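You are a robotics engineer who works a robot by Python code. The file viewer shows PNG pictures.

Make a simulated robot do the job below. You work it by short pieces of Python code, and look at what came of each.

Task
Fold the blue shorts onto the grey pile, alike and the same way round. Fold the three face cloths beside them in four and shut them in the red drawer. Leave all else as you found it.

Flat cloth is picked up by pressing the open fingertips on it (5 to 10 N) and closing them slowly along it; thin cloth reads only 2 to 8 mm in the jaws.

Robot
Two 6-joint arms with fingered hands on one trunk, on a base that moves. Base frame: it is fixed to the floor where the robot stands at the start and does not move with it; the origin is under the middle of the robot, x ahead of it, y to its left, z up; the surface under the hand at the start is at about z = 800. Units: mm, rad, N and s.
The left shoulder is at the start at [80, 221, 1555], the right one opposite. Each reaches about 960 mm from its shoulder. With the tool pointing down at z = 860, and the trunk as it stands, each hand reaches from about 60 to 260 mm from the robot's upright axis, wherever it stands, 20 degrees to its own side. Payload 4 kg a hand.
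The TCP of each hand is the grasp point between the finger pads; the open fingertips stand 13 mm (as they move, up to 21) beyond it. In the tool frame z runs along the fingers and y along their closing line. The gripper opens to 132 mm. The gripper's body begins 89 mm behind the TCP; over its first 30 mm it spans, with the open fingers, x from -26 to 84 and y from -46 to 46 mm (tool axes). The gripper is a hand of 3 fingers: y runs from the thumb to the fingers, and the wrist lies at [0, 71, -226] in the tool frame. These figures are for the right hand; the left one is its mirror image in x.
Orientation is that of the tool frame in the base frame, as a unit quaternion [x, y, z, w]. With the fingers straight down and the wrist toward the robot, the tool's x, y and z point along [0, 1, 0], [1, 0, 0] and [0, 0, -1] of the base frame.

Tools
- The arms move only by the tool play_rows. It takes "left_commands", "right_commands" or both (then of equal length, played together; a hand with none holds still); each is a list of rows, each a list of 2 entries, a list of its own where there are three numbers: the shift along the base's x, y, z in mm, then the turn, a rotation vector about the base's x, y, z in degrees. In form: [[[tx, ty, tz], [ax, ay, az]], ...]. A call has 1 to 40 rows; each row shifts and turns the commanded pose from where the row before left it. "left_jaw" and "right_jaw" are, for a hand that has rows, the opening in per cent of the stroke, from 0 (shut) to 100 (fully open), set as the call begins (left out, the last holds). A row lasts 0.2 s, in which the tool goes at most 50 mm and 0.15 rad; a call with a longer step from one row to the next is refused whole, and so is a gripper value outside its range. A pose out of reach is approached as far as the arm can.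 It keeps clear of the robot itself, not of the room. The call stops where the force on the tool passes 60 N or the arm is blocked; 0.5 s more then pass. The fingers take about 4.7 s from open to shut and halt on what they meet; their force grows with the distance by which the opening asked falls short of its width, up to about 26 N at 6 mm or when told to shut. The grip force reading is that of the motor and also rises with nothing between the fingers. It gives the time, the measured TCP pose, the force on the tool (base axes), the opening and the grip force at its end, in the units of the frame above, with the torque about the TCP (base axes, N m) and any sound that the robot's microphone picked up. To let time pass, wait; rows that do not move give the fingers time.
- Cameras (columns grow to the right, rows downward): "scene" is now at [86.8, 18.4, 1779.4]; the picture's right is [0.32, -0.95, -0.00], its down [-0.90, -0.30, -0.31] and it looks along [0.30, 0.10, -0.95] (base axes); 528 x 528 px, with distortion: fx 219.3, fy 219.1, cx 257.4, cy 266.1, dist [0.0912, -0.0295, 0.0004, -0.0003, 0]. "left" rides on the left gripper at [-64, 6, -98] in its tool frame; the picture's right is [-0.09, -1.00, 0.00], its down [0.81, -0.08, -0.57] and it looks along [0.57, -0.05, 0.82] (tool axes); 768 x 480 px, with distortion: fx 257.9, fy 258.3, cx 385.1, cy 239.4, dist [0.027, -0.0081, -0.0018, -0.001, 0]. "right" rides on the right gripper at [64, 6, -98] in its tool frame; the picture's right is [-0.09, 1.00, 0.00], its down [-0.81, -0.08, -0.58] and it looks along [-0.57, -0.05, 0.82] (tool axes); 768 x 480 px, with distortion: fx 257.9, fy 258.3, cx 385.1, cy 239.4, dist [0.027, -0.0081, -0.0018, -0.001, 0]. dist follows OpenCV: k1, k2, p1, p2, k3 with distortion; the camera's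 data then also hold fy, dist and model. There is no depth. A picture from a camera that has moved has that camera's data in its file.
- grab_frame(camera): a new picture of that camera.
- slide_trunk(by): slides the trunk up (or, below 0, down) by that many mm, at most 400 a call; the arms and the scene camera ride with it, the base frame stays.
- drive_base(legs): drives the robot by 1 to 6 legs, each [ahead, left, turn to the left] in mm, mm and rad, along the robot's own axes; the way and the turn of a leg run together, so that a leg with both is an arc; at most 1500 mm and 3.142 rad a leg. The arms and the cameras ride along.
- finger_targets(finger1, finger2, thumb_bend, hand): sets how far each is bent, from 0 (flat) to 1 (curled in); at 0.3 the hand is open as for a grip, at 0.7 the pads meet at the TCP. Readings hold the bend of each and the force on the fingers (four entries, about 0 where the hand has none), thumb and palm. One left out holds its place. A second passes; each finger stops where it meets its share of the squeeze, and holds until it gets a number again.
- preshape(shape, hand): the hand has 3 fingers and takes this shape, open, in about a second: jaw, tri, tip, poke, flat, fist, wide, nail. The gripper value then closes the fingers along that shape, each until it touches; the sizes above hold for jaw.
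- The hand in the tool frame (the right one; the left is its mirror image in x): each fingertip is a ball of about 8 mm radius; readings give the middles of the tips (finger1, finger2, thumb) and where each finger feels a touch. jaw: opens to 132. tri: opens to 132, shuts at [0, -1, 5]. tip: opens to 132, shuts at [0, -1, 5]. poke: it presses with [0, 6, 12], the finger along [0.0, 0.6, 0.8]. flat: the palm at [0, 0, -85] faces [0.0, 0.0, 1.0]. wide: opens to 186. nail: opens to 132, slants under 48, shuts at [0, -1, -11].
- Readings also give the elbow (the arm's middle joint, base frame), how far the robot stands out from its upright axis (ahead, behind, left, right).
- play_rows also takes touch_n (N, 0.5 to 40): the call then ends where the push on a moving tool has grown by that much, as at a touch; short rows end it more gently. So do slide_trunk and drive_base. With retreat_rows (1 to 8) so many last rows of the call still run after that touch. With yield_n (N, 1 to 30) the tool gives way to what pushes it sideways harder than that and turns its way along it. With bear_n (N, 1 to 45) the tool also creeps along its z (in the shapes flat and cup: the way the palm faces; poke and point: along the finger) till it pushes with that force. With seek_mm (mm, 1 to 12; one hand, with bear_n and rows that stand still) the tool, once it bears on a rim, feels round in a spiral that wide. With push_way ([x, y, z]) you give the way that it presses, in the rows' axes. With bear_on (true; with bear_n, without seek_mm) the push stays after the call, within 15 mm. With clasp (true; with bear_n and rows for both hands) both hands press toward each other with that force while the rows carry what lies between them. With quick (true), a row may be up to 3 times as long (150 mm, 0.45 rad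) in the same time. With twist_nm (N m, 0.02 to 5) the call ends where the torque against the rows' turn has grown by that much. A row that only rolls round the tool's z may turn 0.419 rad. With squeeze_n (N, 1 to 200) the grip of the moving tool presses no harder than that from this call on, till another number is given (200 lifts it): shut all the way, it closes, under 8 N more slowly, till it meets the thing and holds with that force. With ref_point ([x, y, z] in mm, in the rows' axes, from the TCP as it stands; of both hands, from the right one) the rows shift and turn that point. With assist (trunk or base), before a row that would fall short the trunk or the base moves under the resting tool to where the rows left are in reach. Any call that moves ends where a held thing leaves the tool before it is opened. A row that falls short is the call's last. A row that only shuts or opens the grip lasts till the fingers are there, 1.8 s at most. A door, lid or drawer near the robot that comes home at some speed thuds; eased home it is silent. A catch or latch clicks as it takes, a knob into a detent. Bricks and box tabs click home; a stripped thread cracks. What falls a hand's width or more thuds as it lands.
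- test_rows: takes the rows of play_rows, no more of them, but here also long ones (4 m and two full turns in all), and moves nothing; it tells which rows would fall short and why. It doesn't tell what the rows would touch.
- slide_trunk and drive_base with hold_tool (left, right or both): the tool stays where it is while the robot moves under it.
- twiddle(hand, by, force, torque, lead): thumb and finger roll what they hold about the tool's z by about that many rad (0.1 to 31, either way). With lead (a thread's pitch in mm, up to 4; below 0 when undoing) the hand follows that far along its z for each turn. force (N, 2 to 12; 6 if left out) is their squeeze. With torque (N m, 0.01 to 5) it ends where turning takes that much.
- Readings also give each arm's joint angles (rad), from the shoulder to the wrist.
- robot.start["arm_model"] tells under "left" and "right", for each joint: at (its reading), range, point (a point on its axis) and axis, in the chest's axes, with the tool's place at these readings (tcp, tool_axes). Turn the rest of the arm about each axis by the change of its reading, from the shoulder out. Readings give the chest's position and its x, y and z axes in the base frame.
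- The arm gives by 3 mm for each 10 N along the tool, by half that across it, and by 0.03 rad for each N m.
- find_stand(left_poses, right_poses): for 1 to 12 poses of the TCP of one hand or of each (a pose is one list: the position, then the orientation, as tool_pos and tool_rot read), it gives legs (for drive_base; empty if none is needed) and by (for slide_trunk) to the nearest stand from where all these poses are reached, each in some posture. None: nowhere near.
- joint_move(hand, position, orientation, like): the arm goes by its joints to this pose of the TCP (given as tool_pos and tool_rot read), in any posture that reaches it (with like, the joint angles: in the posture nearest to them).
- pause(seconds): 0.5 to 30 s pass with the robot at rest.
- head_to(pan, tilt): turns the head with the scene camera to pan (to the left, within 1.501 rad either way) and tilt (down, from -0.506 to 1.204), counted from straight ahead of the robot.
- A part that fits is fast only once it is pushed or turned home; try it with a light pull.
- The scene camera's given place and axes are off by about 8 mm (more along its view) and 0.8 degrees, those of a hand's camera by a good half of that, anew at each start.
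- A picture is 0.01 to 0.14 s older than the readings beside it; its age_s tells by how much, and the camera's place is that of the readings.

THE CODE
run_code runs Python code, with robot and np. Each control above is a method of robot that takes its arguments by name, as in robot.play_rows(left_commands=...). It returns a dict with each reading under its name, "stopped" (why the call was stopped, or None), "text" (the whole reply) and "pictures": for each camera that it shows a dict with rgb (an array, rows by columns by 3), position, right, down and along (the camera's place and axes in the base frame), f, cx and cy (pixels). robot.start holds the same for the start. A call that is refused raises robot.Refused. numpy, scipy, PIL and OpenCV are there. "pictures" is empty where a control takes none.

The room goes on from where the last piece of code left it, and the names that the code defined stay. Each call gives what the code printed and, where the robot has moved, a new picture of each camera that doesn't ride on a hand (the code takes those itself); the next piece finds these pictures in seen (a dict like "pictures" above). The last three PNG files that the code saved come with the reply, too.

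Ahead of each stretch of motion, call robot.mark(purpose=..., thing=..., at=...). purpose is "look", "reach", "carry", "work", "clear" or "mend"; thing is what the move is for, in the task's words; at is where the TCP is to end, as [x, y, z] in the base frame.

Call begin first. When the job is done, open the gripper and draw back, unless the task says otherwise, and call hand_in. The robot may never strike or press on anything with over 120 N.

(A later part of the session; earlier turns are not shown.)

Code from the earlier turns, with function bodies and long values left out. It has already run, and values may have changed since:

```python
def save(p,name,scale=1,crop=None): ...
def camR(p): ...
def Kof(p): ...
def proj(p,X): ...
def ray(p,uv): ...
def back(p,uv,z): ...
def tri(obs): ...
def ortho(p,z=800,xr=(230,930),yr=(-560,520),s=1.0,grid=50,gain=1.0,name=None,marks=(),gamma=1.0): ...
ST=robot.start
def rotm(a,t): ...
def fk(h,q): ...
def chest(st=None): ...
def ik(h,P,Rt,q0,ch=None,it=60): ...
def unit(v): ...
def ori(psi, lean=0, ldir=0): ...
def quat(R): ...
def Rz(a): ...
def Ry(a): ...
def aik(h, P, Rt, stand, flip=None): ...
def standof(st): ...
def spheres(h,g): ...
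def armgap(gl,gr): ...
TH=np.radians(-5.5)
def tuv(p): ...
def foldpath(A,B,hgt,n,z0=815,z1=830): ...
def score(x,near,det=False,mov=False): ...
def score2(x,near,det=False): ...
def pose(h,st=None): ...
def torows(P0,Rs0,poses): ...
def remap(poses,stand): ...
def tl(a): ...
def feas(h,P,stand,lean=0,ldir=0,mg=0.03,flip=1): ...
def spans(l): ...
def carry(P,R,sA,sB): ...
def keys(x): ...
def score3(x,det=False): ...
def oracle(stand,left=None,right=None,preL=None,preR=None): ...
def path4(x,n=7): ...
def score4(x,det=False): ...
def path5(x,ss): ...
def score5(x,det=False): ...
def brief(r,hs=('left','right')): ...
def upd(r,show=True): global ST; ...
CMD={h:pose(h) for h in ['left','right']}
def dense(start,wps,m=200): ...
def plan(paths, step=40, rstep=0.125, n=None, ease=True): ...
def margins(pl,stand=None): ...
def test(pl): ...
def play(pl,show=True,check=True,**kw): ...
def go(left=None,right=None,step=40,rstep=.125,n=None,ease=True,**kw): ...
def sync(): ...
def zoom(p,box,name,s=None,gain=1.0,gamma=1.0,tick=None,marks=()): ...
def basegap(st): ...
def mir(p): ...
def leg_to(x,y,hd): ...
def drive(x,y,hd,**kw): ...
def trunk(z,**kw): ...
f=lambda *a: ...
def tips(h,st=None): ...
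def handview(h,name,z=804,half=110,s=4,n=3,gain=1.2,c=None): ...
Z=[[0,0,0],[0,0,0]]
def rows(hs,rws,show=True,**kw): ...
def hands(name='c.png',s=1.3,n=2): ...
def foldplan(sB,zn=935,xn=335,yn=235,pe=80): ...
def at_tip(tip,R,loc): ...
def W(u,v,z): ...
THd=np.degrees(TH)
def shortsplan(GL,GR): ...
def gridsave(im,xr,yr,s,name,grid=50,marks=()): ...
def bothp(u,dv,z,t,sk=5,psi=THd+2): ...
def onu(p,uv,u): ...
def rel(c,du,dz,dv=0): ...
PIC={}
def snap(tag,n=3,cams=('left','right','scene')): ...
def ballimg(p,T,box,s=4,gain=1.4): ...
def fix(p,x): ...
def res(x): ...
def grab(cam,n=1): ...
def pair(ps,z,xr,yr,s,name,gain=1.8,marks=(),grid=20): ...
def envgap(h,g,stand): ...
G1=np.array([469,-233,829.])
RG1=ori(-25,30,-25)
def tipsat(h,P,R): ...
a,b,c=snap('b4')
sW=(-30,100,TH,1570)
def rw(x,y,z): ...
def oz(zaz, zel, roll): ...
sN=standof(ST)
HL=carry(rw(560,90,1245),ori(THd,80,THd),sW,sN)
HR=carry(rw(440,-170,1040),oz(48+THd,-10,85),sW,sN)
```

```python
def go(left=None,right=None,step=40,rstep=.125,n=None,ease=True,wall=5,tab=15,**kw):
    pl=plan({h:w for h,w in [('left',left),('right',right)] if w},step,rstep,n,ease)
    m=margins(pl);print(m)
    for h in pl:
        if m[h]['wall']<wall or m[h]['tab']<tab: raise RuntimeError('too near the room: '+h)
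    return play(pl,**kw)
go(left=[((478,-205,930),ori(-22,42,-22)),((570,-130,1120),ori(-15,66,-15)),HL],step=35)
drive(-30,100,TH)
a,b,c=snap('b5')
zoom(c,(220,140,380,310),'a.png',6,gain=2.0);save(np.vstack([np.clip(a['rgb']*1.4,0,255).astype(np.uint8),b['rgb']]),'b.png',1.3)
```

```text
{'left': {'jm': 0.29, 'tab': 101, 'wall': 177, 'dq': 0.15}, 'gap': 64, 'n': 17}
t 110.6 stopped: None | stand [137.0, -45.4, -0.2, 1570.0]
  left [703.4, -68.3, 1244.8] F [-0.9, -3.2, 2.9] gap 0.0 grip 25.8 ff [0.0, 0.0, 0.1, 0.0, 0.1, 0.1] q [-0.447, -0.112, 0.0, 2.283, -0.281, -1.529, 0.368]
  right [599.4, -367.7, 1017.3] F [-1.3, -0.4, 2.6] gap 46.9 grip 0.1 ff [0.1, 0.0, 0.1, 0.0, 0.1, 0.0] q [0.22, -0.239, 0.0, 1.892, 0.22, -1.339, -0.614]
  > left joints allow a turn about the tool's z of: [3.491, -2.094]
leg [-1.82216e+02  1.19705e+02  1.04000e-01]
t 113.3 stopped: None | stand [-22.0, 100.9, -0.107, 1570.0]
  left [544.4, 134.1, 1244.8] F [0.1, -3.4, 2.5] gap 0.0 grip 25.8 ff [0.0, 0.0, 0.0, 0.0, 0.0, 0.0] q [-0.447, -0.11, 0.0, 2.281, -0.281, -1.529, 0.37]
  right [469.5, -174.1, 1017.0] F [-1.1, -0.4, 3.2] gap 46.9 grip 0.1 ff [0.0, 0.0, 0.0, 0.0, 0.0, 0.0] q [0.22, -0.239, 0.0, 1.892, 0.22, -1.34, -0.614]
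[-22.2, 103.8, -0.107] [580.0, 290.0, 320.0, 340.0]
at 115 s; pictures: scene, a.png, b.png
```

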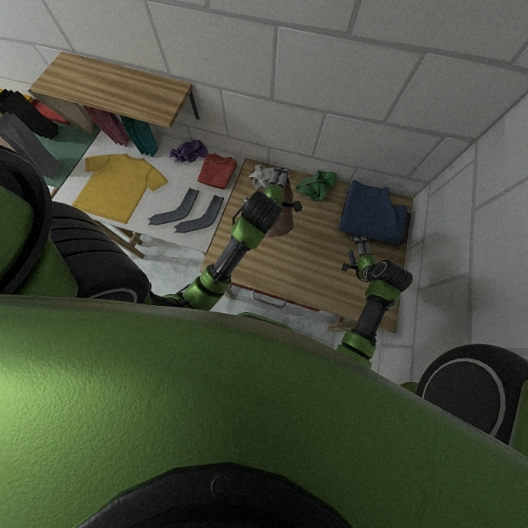

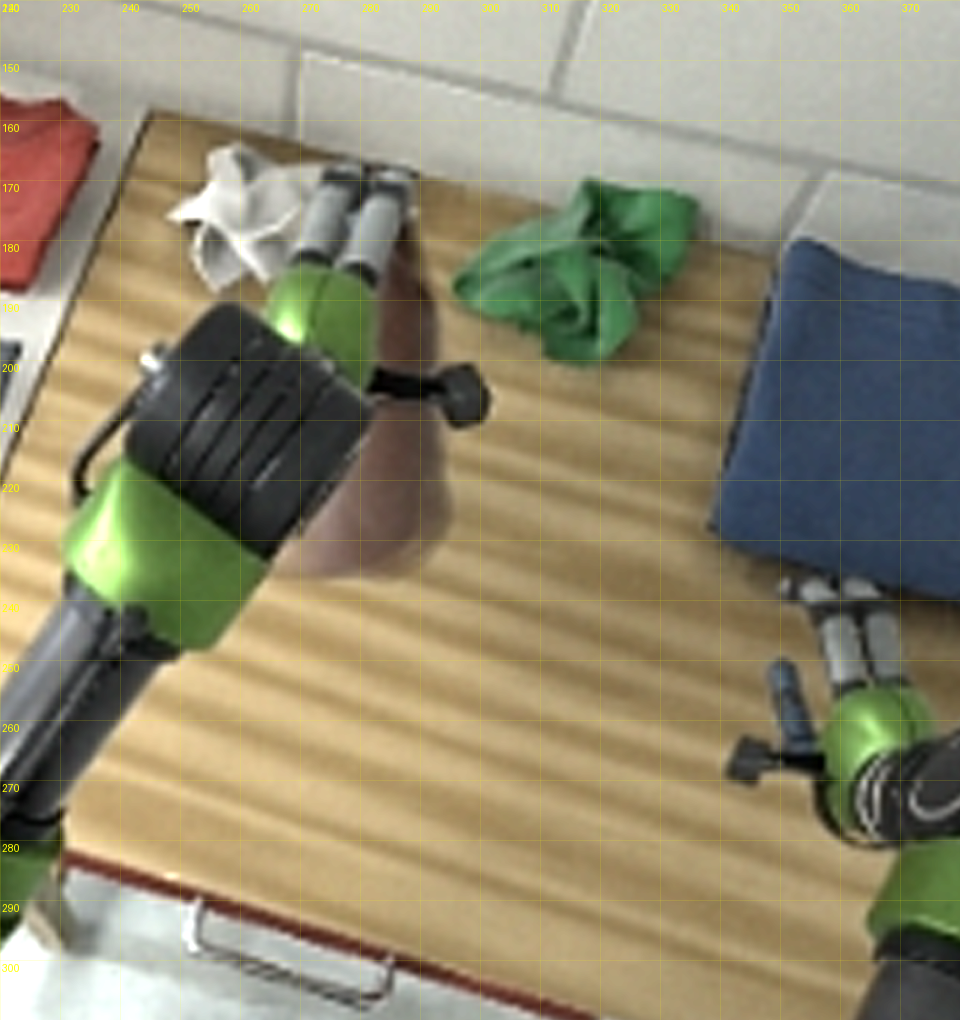

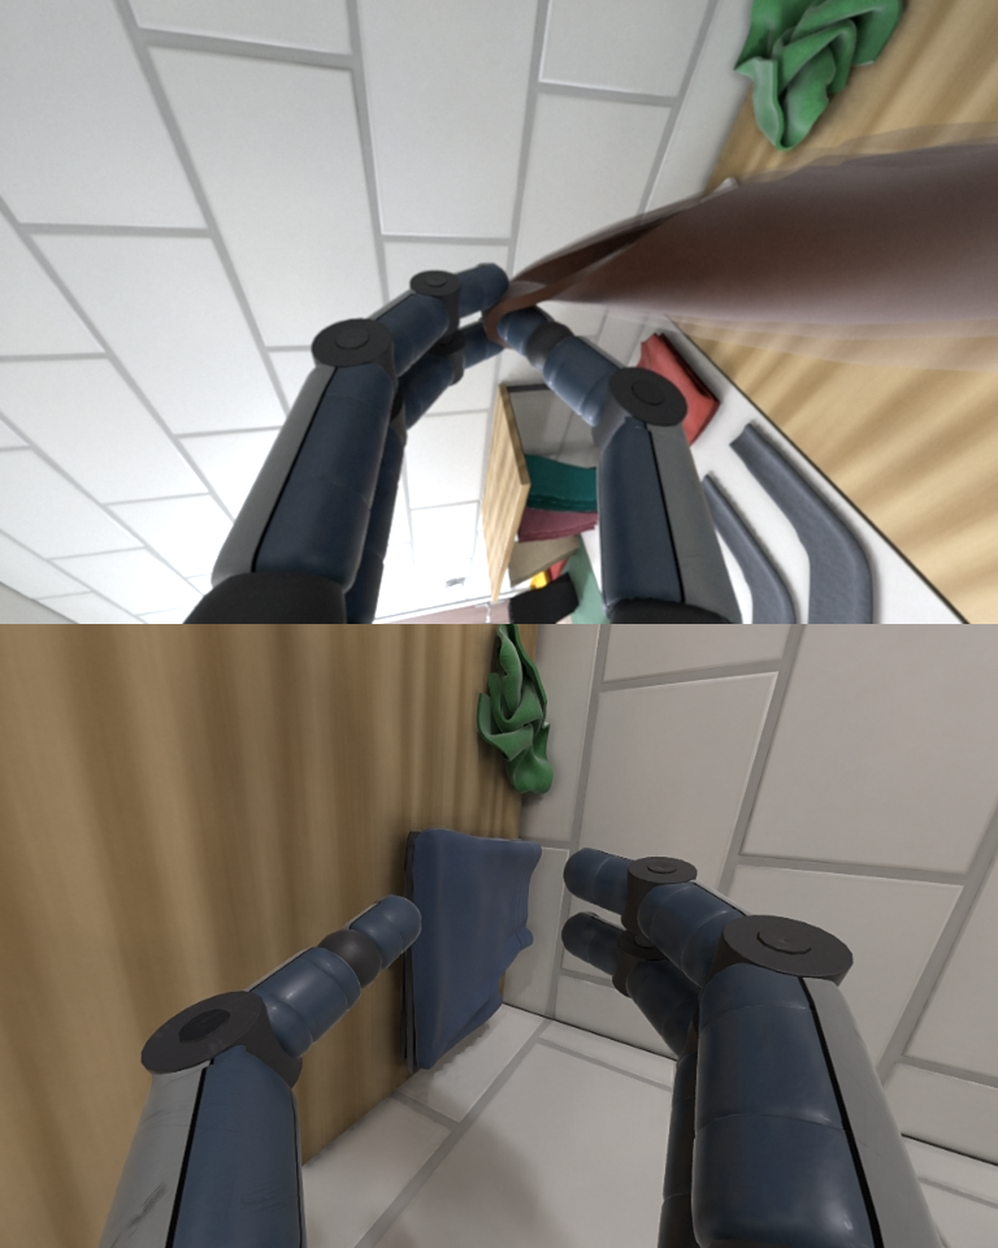

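```python
robot.mark(purpose='reach',thing='brown face cloth, second corner',at=[545,60,980])
go(right=[((468,-30,1010),oz(42,-5,85))],right_jaw=55)
for i in range(3):
    p=grab('right',1);PIC['sw%d'%i]=p
print([np.abs(PIC['sw%d'%i]['rgb'].astype(float)-PIC['sw2']['rgb']).mean().round(2) for i in range(2)])
a,b,c=snap('b6',n=1)
zoom(b,(0,0,768,480),'a.png',1.6,gain=1.5);zoom(c,(220,140,380,310),'b.png',5,gain=2.0)
```

```text
{'right': {'jm': 0.31, 'tab': 172, 'wall': 161, 'dq': 0.1}, 'gap': 202, 'n': 14}
t 118.6 stopped: None | stand [-22.5, 101.6, -0.107, 1570.0]
  left [543.7, 134.7, 1244.9] F [0.3, -3.4, 2.7] gap 0.0 grip 25.8 ff [0.0, 0.1, 0.0, 0.0, 0.1, 0.1] q [-0.447, -0.11, 0.0, 2.281, -0.283, -1.529, 0.37]
  right [467.3, -30.3, 1010.1] F [-2.9, -0.2, 2.5] gap 72.3 grip 0.0 ff [0.0, 0.0, 0.0, 0.0, 0.0, 0.0] q [0.223, -0.031, 0.0, 1.236, 1.389, -1.702, -0.403]
  > right joints allow a turn about the tool's z of: [2.618, -2.443]
[np.float64(3.92), np.float64(5.59)]
at 120 s; pictures: scene, a.png, b.png
```

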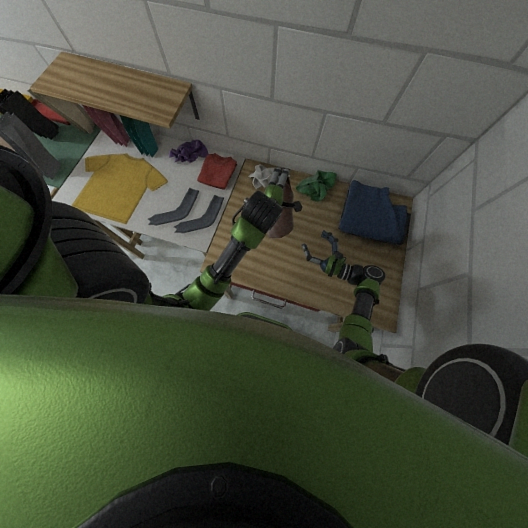

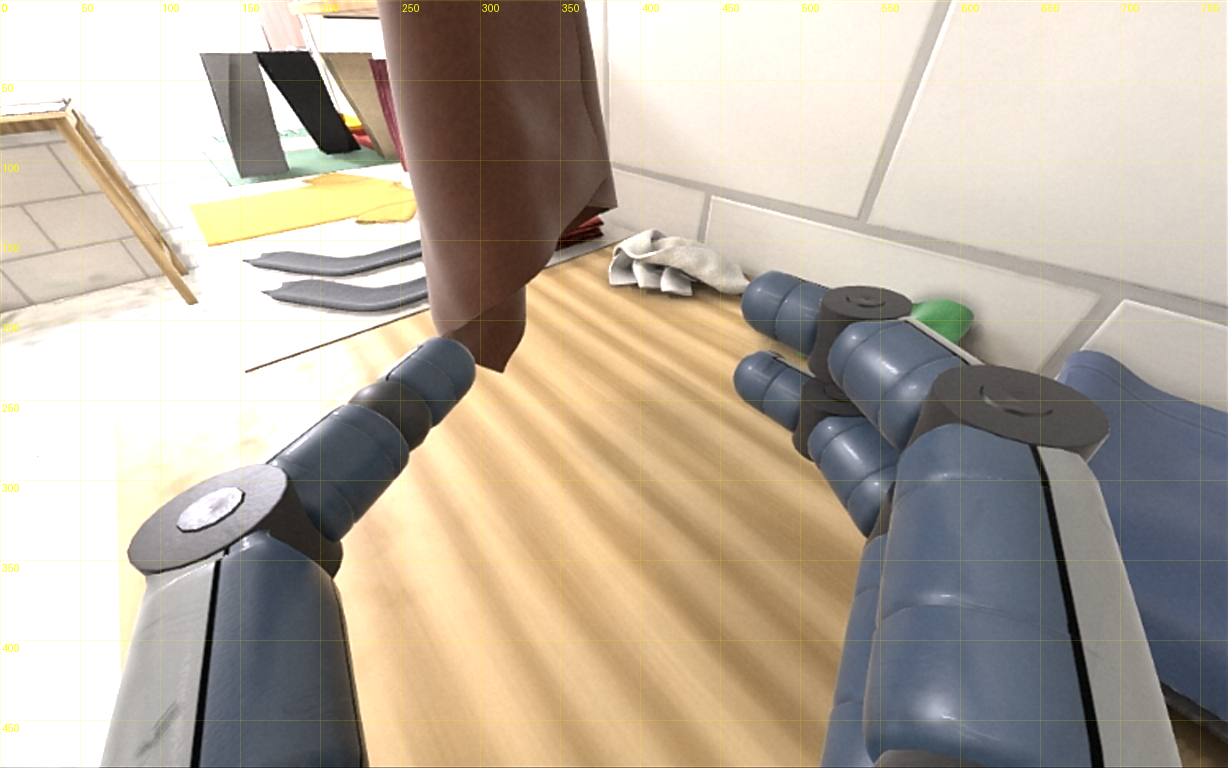

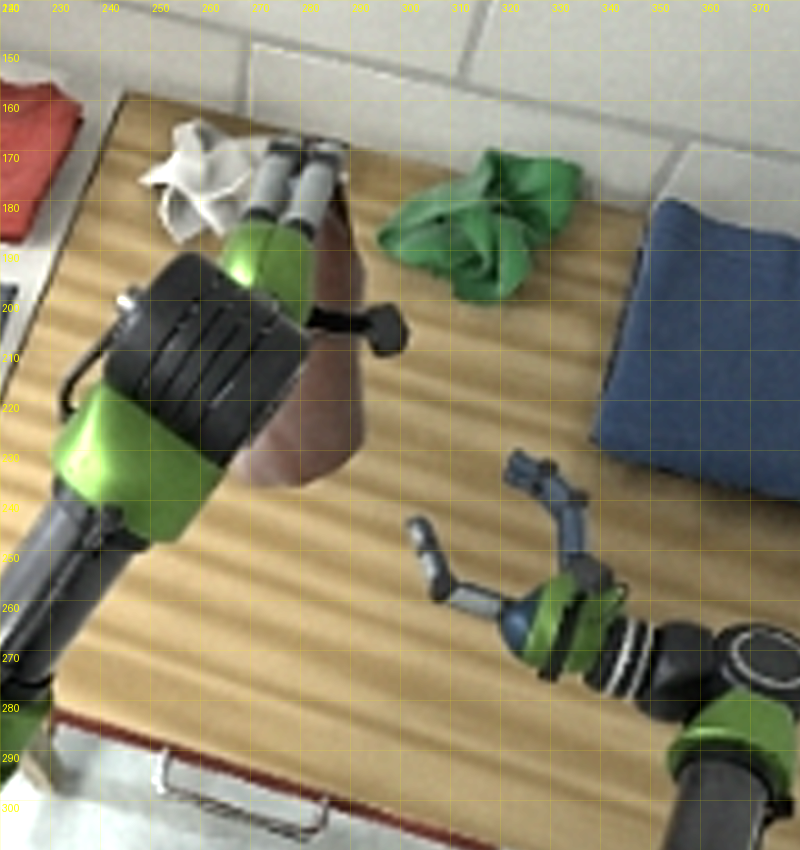

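```python
upd(robot.pause(seconds=5),False)
ps=[grab('right',1) for i in range(4)]
print([np.abs(p['rgb'][:240,220:420].astype(float)-ps[-1]['rgb'][:240,220:420]).mean().round(2) for p in ps])
a,b,c=snap('b7',n=2)
zoom(b,(220,0,440,250),'a.png',4,gain=2.2);zoom(a,(360,60,768,340),'b.png',2.8,gain=2.0);zoom(c,(250,160,320,250),'c.png',10,gain=2.4)
```

```text
[np.float64(8.64), np.float64(5.31), np.float64(10.98), np.float64(0.0)]
at 125 s; pictures: scene, a.png, b.png, c.png
```

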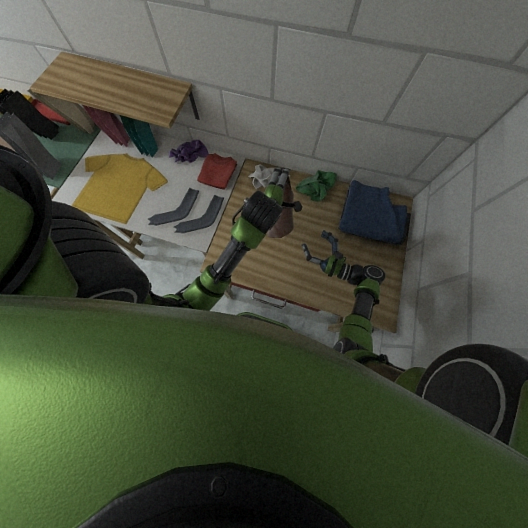

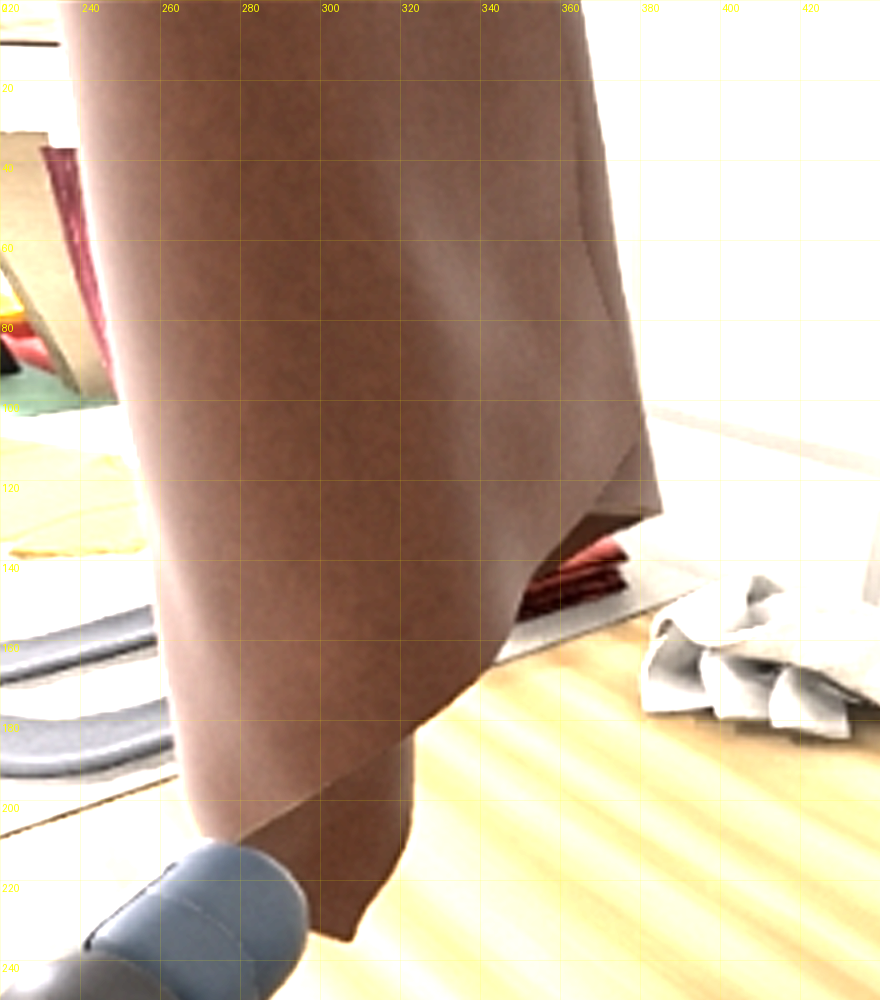

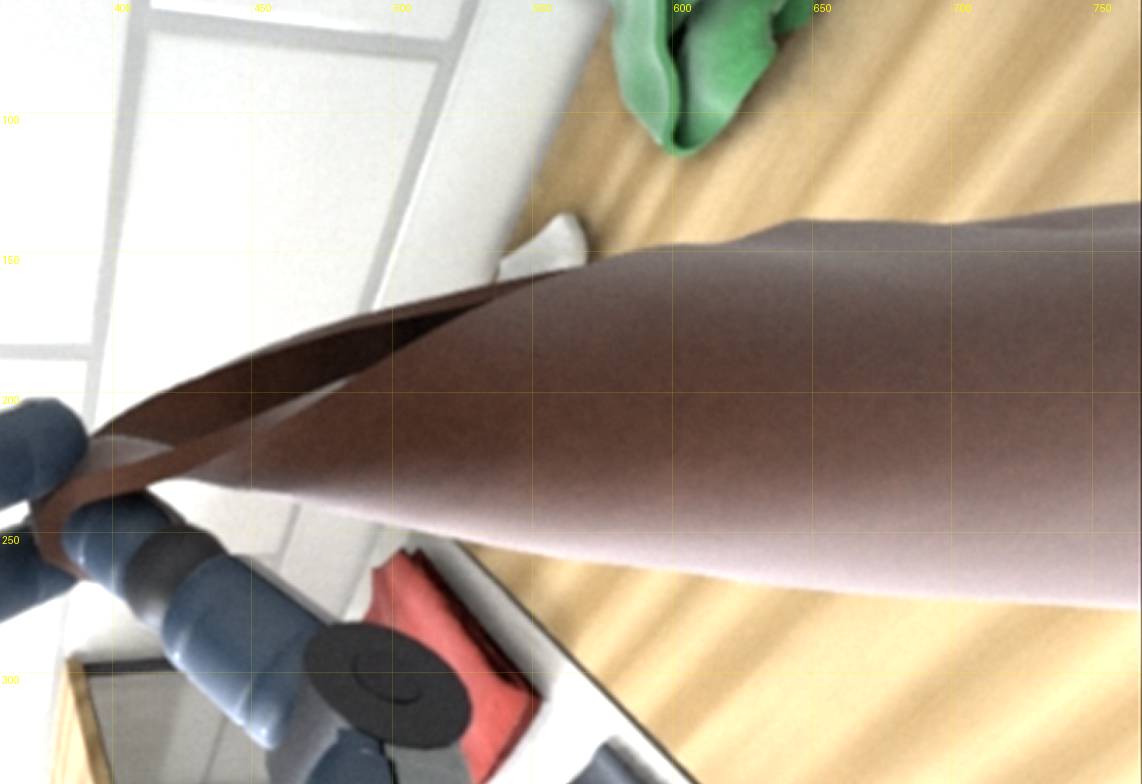

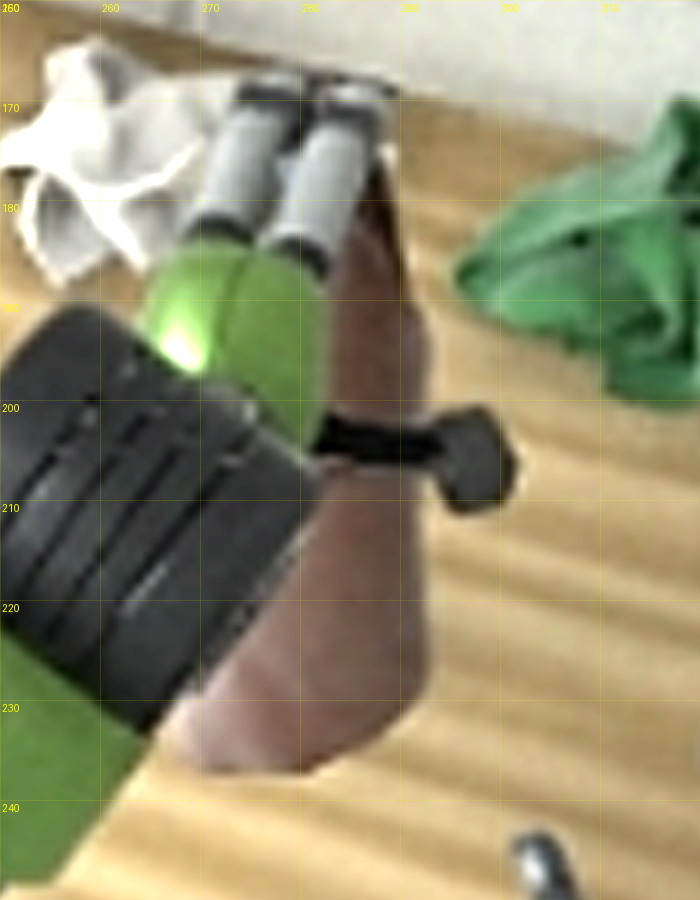

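```python
b=PIC['b7r'];c=PIC['b7s'];a=PIC['b7l']
def along(p,uv,ds): d=ray(p,uv)[0]; return np.array([p['position']+d*t for t in ds])
for nm,uv in [('near corner',(380,108)),('far corner',(385,128)),('bottom',(307,235))]:
    X=along(b,uv,np.arange(240,400,25));print(nm);print(np.c_[X,proj(c,X),proj(a,X),np.linalg.norm(X-CMD['left'][0],axis=1)].round())
for t in (70,80):
  print([(p,float(round(aik('left',(545,135,1225),ori(p,t,p),standof(ST),1)[0][0],2))) for p in (-20,-40,-55,-70,-85)])
```

```text
near corner
[[ 575.   69. 1022.  294.  211.  733.  117.  234.]
 [ 593.   85. 1017.  291.  207.  689.  140.  238.]
 [ 611.  102. 1011.  287.  203.  655.  159.  245.]
 [ 629.  118. 1005.  284.  200.  627.  173.  254.]
 [ 646.  135. 1000.  280.  196.  605.  185.  266.]
 [ 664.  151.  994.  277.  193.  587.  195.  279.]
 [ 682.  168.  988.  274.  190.  571.  203.  293.]]
far corner
[[ 575.   63. 1008.  295.  213.  756.  109.  249.]
 [ 593.   79. 1001.  291.  209.  712.  132.  255.]
 [ 611.   95.  993.  288.  206.  677.  151.  263.]
 [ 628.  111.  986.  285.  203.  649.  166.  273.]
 [ 646.  127.  979.  282.  200.  626.  178.  285.]
 [ 664.  143.  972.  279.  197.  608.  187.  298.]
 [ 682.  159.  965.  276.  194.  592.  196.  313.]]
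bottom
[[491.  81. 933. 285. 238.  nan  nan 321.]
 [500.  98. 918. 281. 237.  nan  nan 332.]
 [509. 116. 903. 277. 236.  nan  nan 345.]
 [518. 134. 887. 273. 235.  nan  nan 358.]
 [527. 152. 872. 270. 234. 866. 261. 373.]
 [536. 170. 857. 266. 233. 842. 272. 389.]
 [545. 187. 842. 263. 232. 820. 281. 406.]]
[(-20, 0.29), (-40, 0.26), (-55, 0.18), (-70, 0.08), (-85, -0.01)]
[(-20, 0.3), (-40, 0.35), (-55, 0.38), (-70, 0.23), (-85, 0.1)]
at 125 s; pictures: none, as the robot has not moved
```

```python
robot.mark(purpose='work',thing='brown face cloth, turn its edge to the other hand',at=[545,150,1175])
go(left=[((545,150,1175),ori(-72,72,-72))],right=[((490,-50,955),oz(52,-8,85))],rstep=.08,right_jaw=35)
upd(robot.pause(seconds=1.5),False)
ps=[grab('right',1) for i in range(3)]
print([np.abs(p['rgb'][:240,220:420].astype(float)-ps[-1]['rgb'][:240,220:420]).mean().round(2) for p in ps])
a,b,c=snap('b8',n=2)
zoom(b,(180,0,480,290),'a.png',3.5,gain=2.0);zoom(a,(360,60,768,400),'b.png',2.6,gain=2.0);zoom(c,(250,170,330,260),'c.png',10,gain=2.4)
```

```text
{'left': {'jm': 0.2, 'tab': 353, 'wall': 402, 'dq': 0.11}, 'right': {'jm': 0.16, 'tab': 124, 'wall': 152, 'dq': 0.05}, 'gap': 207, 'n': 17}
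t 128.9 stopped: None | stand [-21.5, 101.8, -0.107, 1570.0]
  left [543.4, 150.9, 1175.1] F [3.6, 0.4, 3.9] gap 0.0 grip 25.8 ff [0.0, 0.1, 0.1, 0.1, 0.0, 0.0] q [0.155, 0.11, 0.0, 1.902, 0.557, -1.813, -1.115]
  right [489.1, -50.5, 955.3] F [-2.7, 0.0, 2.0] gap 45.4 grip 0.2 ff [0.1, 0.0, 0.1, 0.0, 0.0, 0.0] q [0.262, 0.284, 0.0, 0.674, 1.196, -1.801, -0.67]
  > left joints allow a turn about the tool's z of: [1.745, -0.349]
  > right joints allow a turn about the tool's z of: [0.349, -2.443]
[np.float64(5.18), np.float64(1.94), np.float64(0.0)]
at 131 s; pictures: scene, a.png, b.png, c.png
```

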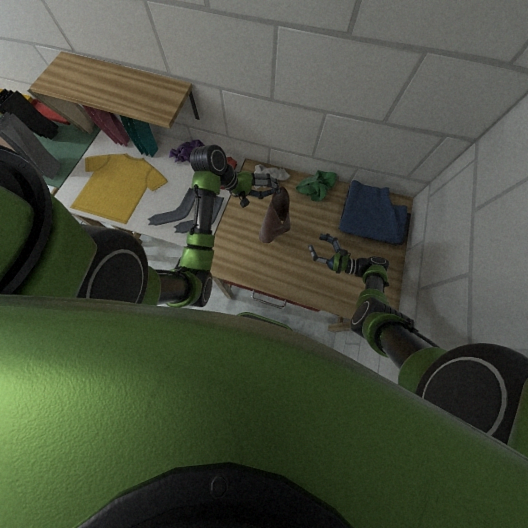

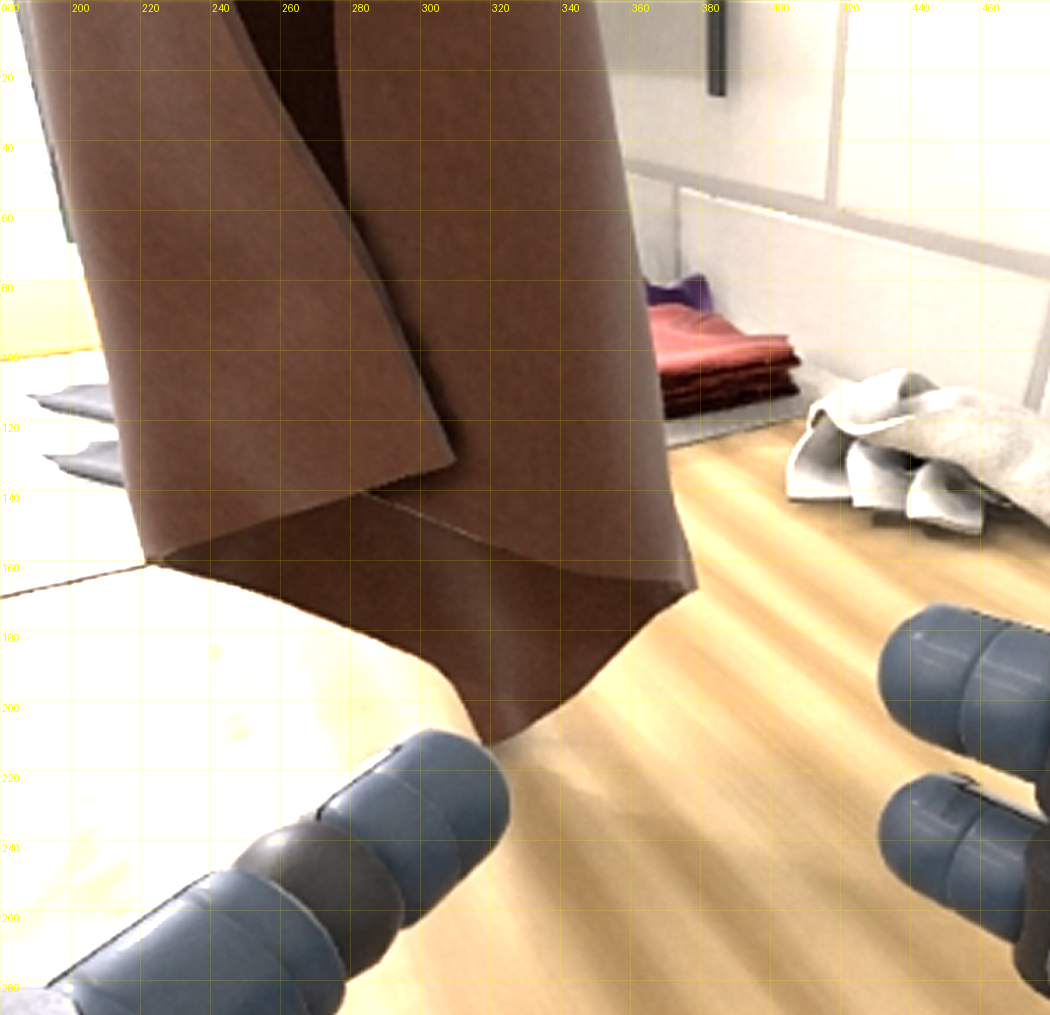

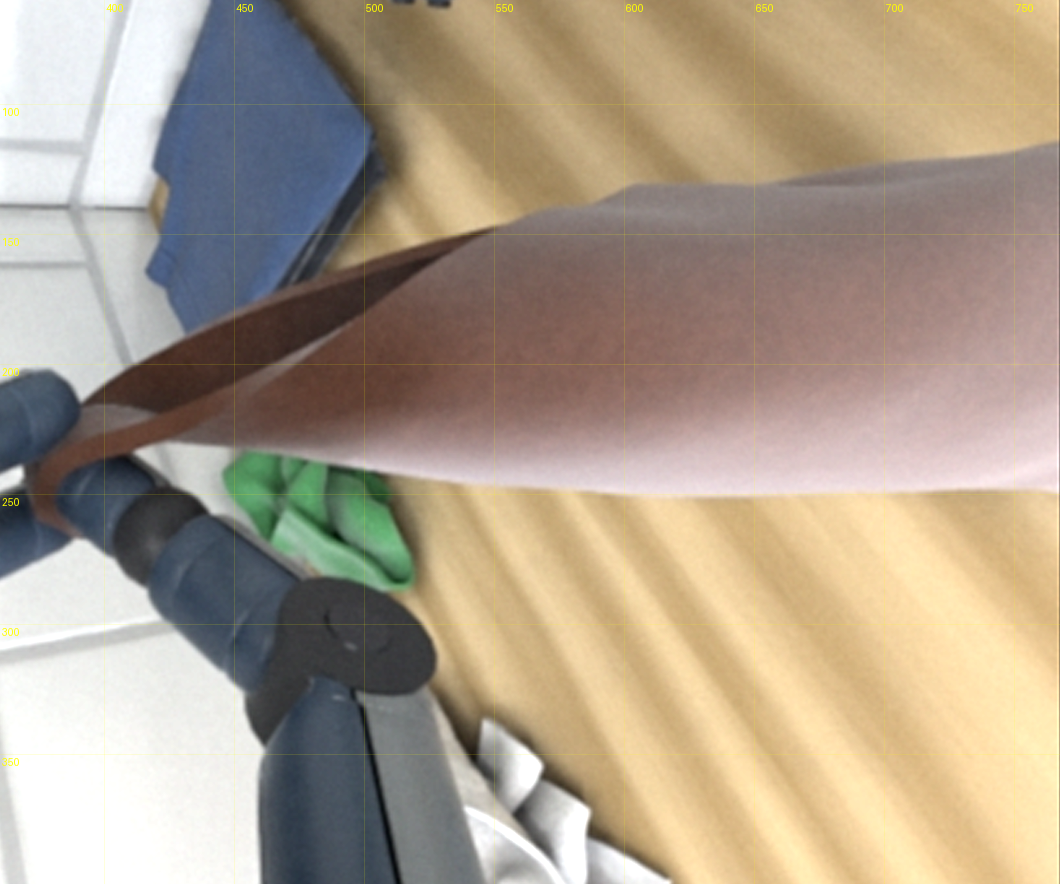

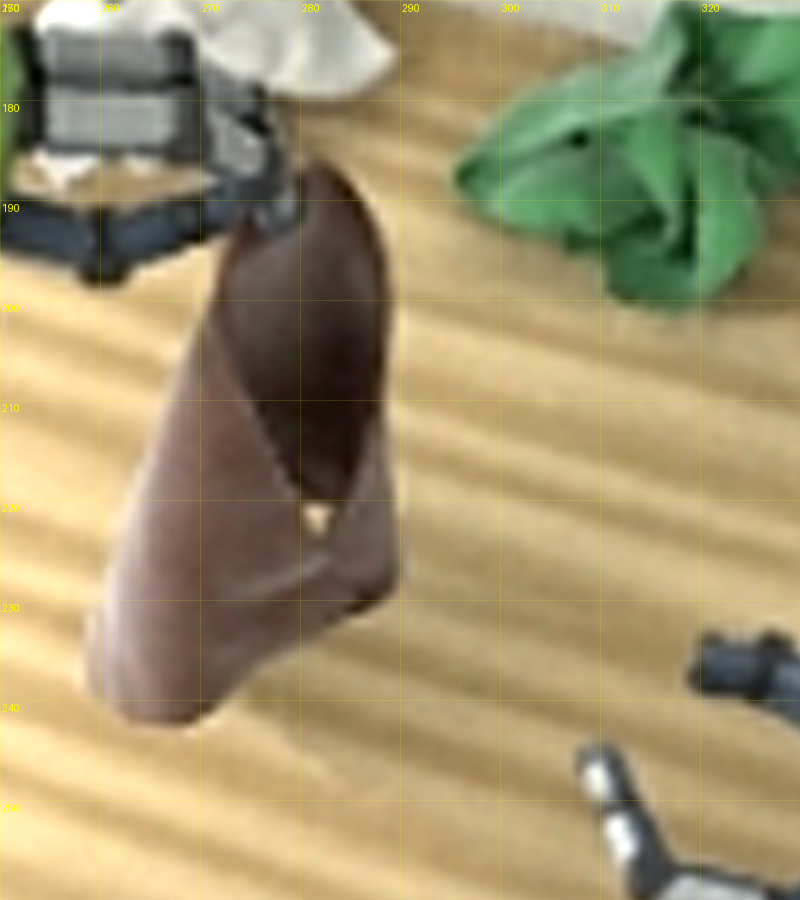

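```python
def curve_tri(pa,uvs,pb,poly,rng=(120,450)):
    poly=np.array(poly,float);t=np.linspace(0,1,30)[:,None]
    D=np.vstack([poly[i]+(poly[i+1]-poly[i])*t for i in range(len(poly)-1)]);out=[]
    for uv in uvs:
        X=along(pa,uv,np.arange(*rng,1.));q=proj(pb,X);d=np.nan_to_num(np.linalg.norm(q[:,None]-D[None],axis=2),nan=99).min(1);i=d.argmin();out.append(np.r_[X[i],d[i]])
    return np.array(out)
b=PIC['b8r'];c=PIC['b8s']
print(b['position'].round(),c['position'].round())
print(tri([(b,(310,131)),(c,(283,227))]))
print(curve_tri(b,[(245,2),(262,30),(279,58),(295,95),(310,131)],c,[(271,202),(275.5,212),(280,220.5),(283,227)]).round())
print(curve_tri(b,[(275,2),(277,30),(279,58)],c,[(289,200),(287.5,211),(285,218),(282.5,223)]).round())
print(tri([(b,(221,160)),(c,(265,242))]),tri([(b,(379,168)),(c,(290,227))]),back(b,(319,213),802))
for uv in [(245,2),(275,2),(279,58),(310,131)]: print(uv,proj(c,along(b,uv,[190,220,250,280])).round(1).tolist())
```

```text
[ 440. -118. 1027.] [  63.  109. 1797.]
(array([532.49366602,  99.01137846, 944.59832353]), [array([ 3.8, -3.2]), array([-0.4,  0.9])])
[[ 507.  108. 1022.    0.]
 [ 513.  106. 1009.    0.]
 [ 519.  105.  994.    0.]
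 [ 522.   99.  971.    0.]
 [ 529.   99.  943.    2.]]
[[ 523.  101. 1022.    0.]
 [ 521.  103. 1009.    0.]
 [ 519.  106.  993.    2.]]
(array([463.30208829, 162.08252414, 913.2448397 ]), [array([ 1.9, -1.7]), array([-0. ,  0.5])]) (array([570.63642411,  65.21711972, 906.15632861]), [array([-4.4,  3.1]), array([ 0.6, -1. ])]) [548.43425922 173.81126082 802.        ]
(245, 2) [[291.8, 228.5], [284.9, 225.3], [278.1, 222.1], [271.4, 219.0]]
(275, 2) [[293.5, 225.7], [286.9, 222.1], [280.4, 218.5], [274.0, 215.0]]
(279, 58) [[292.5, 229.5], [285.9, 226.6], [279.5, 223.7], [273.2, 220.9]]
(310, 131) [[294.1, 233.3], [288.0, 231.0], [282.1, 228.8], [276.5, 226.7]]
at 131 s; pictures: none, as the robot has not moved
```

```python
a=PIC['b8l']
near=curve_tri(a,[(420,225),(450,211),(480,193),(505,177),(525,161),(545,149)],c,[(275,192),(272,197),(271,202),(275.5,212),(280,220.5),(283,227)],(80,330))
inner=curve_tri(a,[(410,200),(440,185),(470,172),(500,161),(530,152)],c,[(280,187),(283,186),(287,190),(289,200),(287.5,211),(285,218),(282.5,223)],(80,330))
print(near.round());print(inner.round())
for X in [(507,108,1022),(519,105,994),(532,99,944)]: print(proj(a,X).round())
for uv in [(271,202),(275.5,212),(280,220.5)]:
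    print(uv,[(back(c,uv,z).round().tolist(),proj(a,back(c,uv,z)).round().tolist()) for z in (1140,1100,1060,1020)])
```

```text
[[ 522.  157. 1163.    0.]
 [ 513.  158. 1153.    0.]
 [ 508.  154. 1140.    0.]
 [ 506.  147. 1123.    0.]
 [ 503.  140. 1110.    0.]
 [ 502.  132. 1093.    0.]]
[[ 558.  107. 1140.    0.]
 [ 554.   99. 1116.    0.]
 [ 545.   97. 1095.    0.]
 [ 538.   95. 1073.    0.]
 [ 529.   97. 1055.    0.]]
[602. 132.]
[612. 146.]
[634. 156.]
(271, 202) [([515.0, 158.0, 1140.0], [476.0, 213.0]), ([543.0, 161.0, 1100.0], [517.0, 246.0]), ([570.0, 164.0, 1060.0], [542.0, 267.0]), ([598.0, 167.0, 1020.0], [560.0, 282.0])]
(275.5, 212) [([479.0, 136.0, 1140.0], [494.0, 99.0]), ([505.0, 137.0, 1100.0], [536.0, 160.0]), ([530.0, 139.0, 1060.0], [562.0, 197.0]), ([556.0, 141.0, 1020.0], [579.0, 221.0])]
(280, 220.5) [([450.0, 115.0, 1140.0], [511.0, -32.0]), ([474.0, 115.0, 1100.0], [554.0, 67.0]), ([498.0, 116.0, 1060.0], [578.0, 123.0]), ([521.0, 116.0, 1020.0], [594.0, 159.0])]
at 131 s; pictures: none, as the robot has not moved
```

```python
RA=oz(56,-5,88)
robot.mark(purpose='reach',thing='brown face cloth, second corner',at=[505,122,965])
go(right=[((480,40,1050),oz(54,-6,87)),((485,110,1078),RA)],step=30,right_jaw=24)
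a,b,c=snap('b9',n=2)
T=np.array([503,148,1076.])
zoom(b,(200,20,520,340),'a.png',3,gain=2.0,marks=proj(b,np.vstack([tipsat('right',T,RA),near[:,:3],[[504,118,1055],[507,108,1022],[519,105,994],[531,99,944]]])))
```

```text
{'right': {'jm': 0.18, 'tab': 135, 'wall': 158, 'dq': 0.17}, 'gap': 55, 'n': 9}
t 133.8 stopped: None | stand [-21.7, 102.4, -0.107, 1570.0]
  left [543.7, 151.2, 1174.8] F [3.8, 1.0, 3.9] gap 0.0 grip 26.0 ff [0.0, 0.0, 0.1, 0.1, 0.1, 0.0] q [0.155, 0.112, 0.0, 1.901, 0.555, -1.813, -1.114]
  right [484.5, 110.2, 1078.3] F [-2.4, 0.0, 2.3] gap 30.9 grip 0.0 ff [0.0, 0.0, 0.1, 0.1, 0.0, 0.0] q [-0.131, 0.038, 0.0, 1.363, 1.47, -1.63, -0.147]
  > right joints allow a turn about the tool's z of: [2.443, -2.793]
at 134 s; pictures: scene, a.png
```

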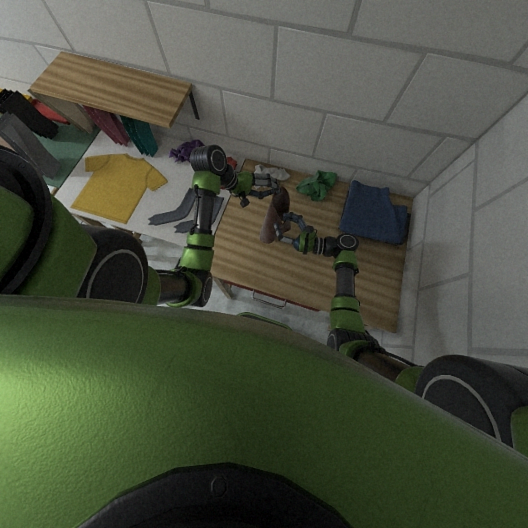

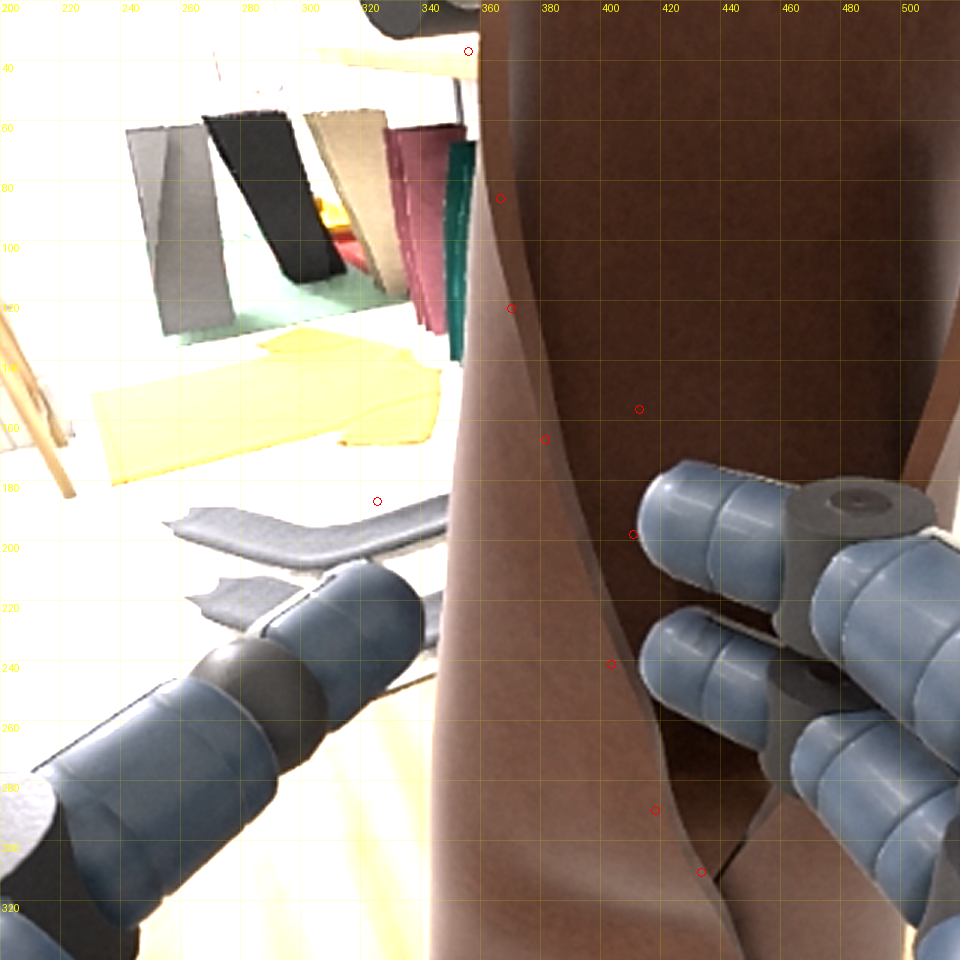

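```python
go(right=[((503,147,1076),RA)],step=14,show=False)
rows(['right'],[Z]*5,right_jaw=6,show=False)
a,b,c=snap('b10',n=1,cams=('left','right','scene'))
go(right=[((499,137,1030),RA),((502,130,1005),RA)],step=14)
a2,b2_,c2=snap('b11',n=1)
im=np.hstack([b['rgb'][40:400,240:540],b2_['rgb'][40:400,240:540]]);save(np.clip(im*2.0,0,255).astype(np.uint8),'a.png',2.2)
zoom(c2,(250,170,330,260),'c.png',8,gain=2.4)
```

```text
{'right': {'jm': 0.38, 'tab': 238, 'wall': 245, 'dq': 0.02}, 'gap': 37, 'n': 5}
{'right': {'jm': 0.43, 'tab': 167, 'wall': 245, 'dq': 0.06}, 'gap': 42, 'n': 8}
t 140.6 stopped: None | stand [-21.3, 102.5, -0.107, 1570.0]
  left [543.8, 151.2, 1174.7] F [3.6, 0.8, 2.9] gap 0.0 grip 26.6 ff [0.0, 0.0, 0.0, 0.1, 0.1, 0.0] q [0.155, 0.11, 0.0, 1.901, 0.555, -1.812, -1.114]
  right [501.9, 130.3, 1005.1] F [-2.8, 0.1, 3.3] gap 1.3 grip 0.7 ff [0.0, 0.1, 0.1, 0.1, 0.0, 0.0] q [-0.18, 0.19, 0.0, 0.937, 1.48, -1.559, -0.417]
  > right joints allow a turn about the tool's z of: [2.094, -2.443]
at 141 s; pictures: scene, a.png, c.png
```

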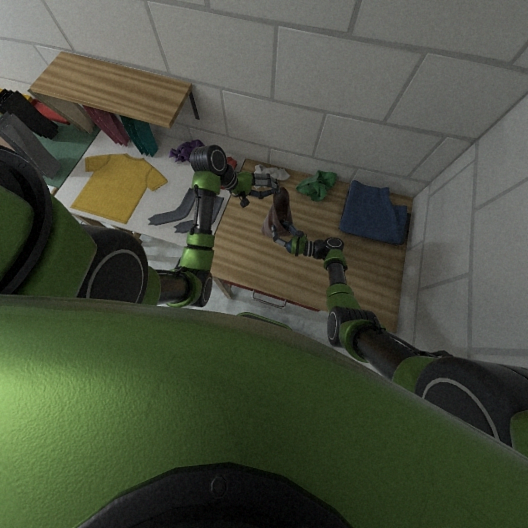

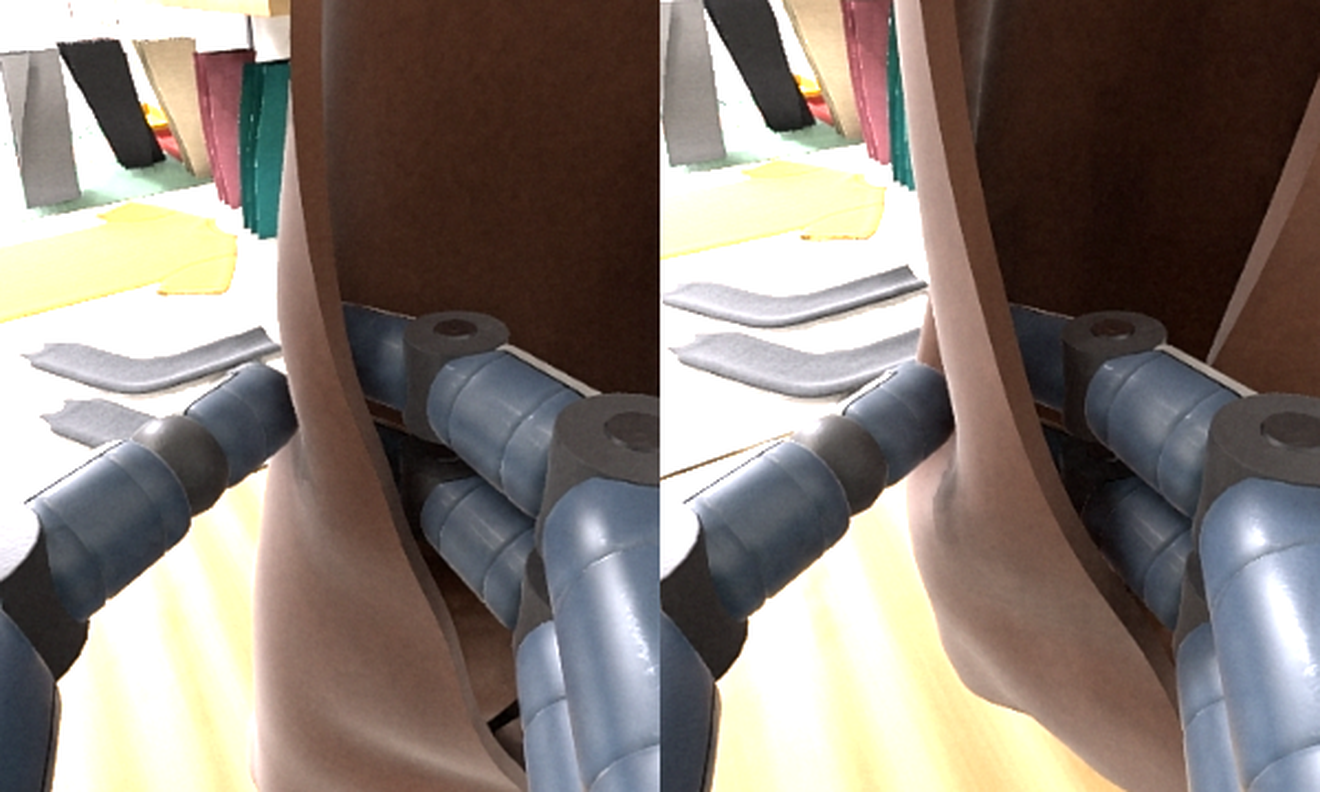

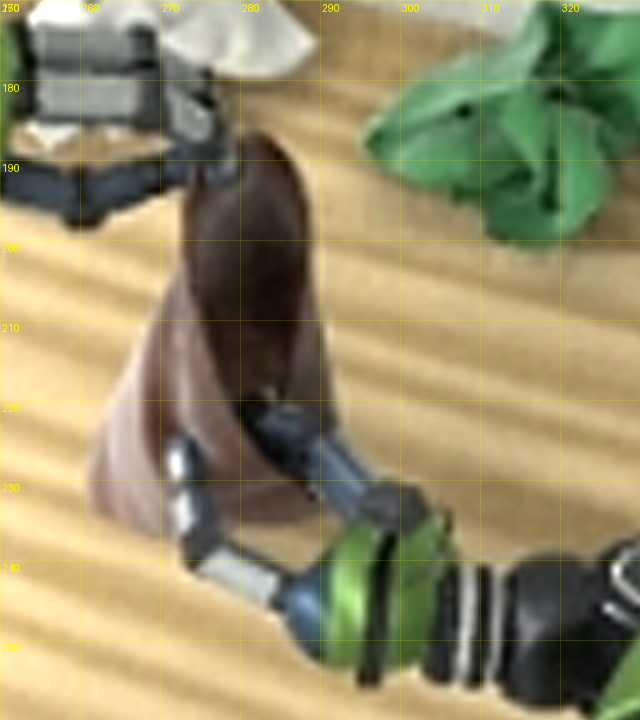

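```python
go(right=[((499,120,972),RA)],step=12)
a,b,c=snap('b12',n=2)
zoom(b,(240,100,580,480),'a.png',2.8,gain=2.0);zoom(c,(250,170,330,260),'c.png',9,gain=2.4,marks=proj(c,tips('right')))
```

```text
{'right': {'jm': 0.19, 'tab': 134, 'wall': 245, 'dq': 0.07}, 'gap': 107, 'n': 5}
t 142.9 stopped: None | stand [-21.3, 102.5, -0.107, 1570.0]
  left [543.7, 151.2, 1174.7] F [3.7, 0.7, 2.9] gap 0.0 grip 26.3 ff [0.1, 0.0, 0.1, 0.0, 0.1, 0.1] q [0.155, 0.11, 0.0, 1.901, 0.555, -1.812, -1.114]
  right [499.1, 120.3, 971.8] F [-2.8, 0.0, 2.9] gap 1.3 grip 0.1 ff [0.0, 0.0, 0.0, 0.0, 0.0, 0.0] q [-0.155, 0.269, 0.0, 0.703, 1.47, -1.564, -0.572]
  > right joints allow a turn about the tool's z of: [0.349, -4.189]
at 144 s; pictures: scene, a.png, c.png
```

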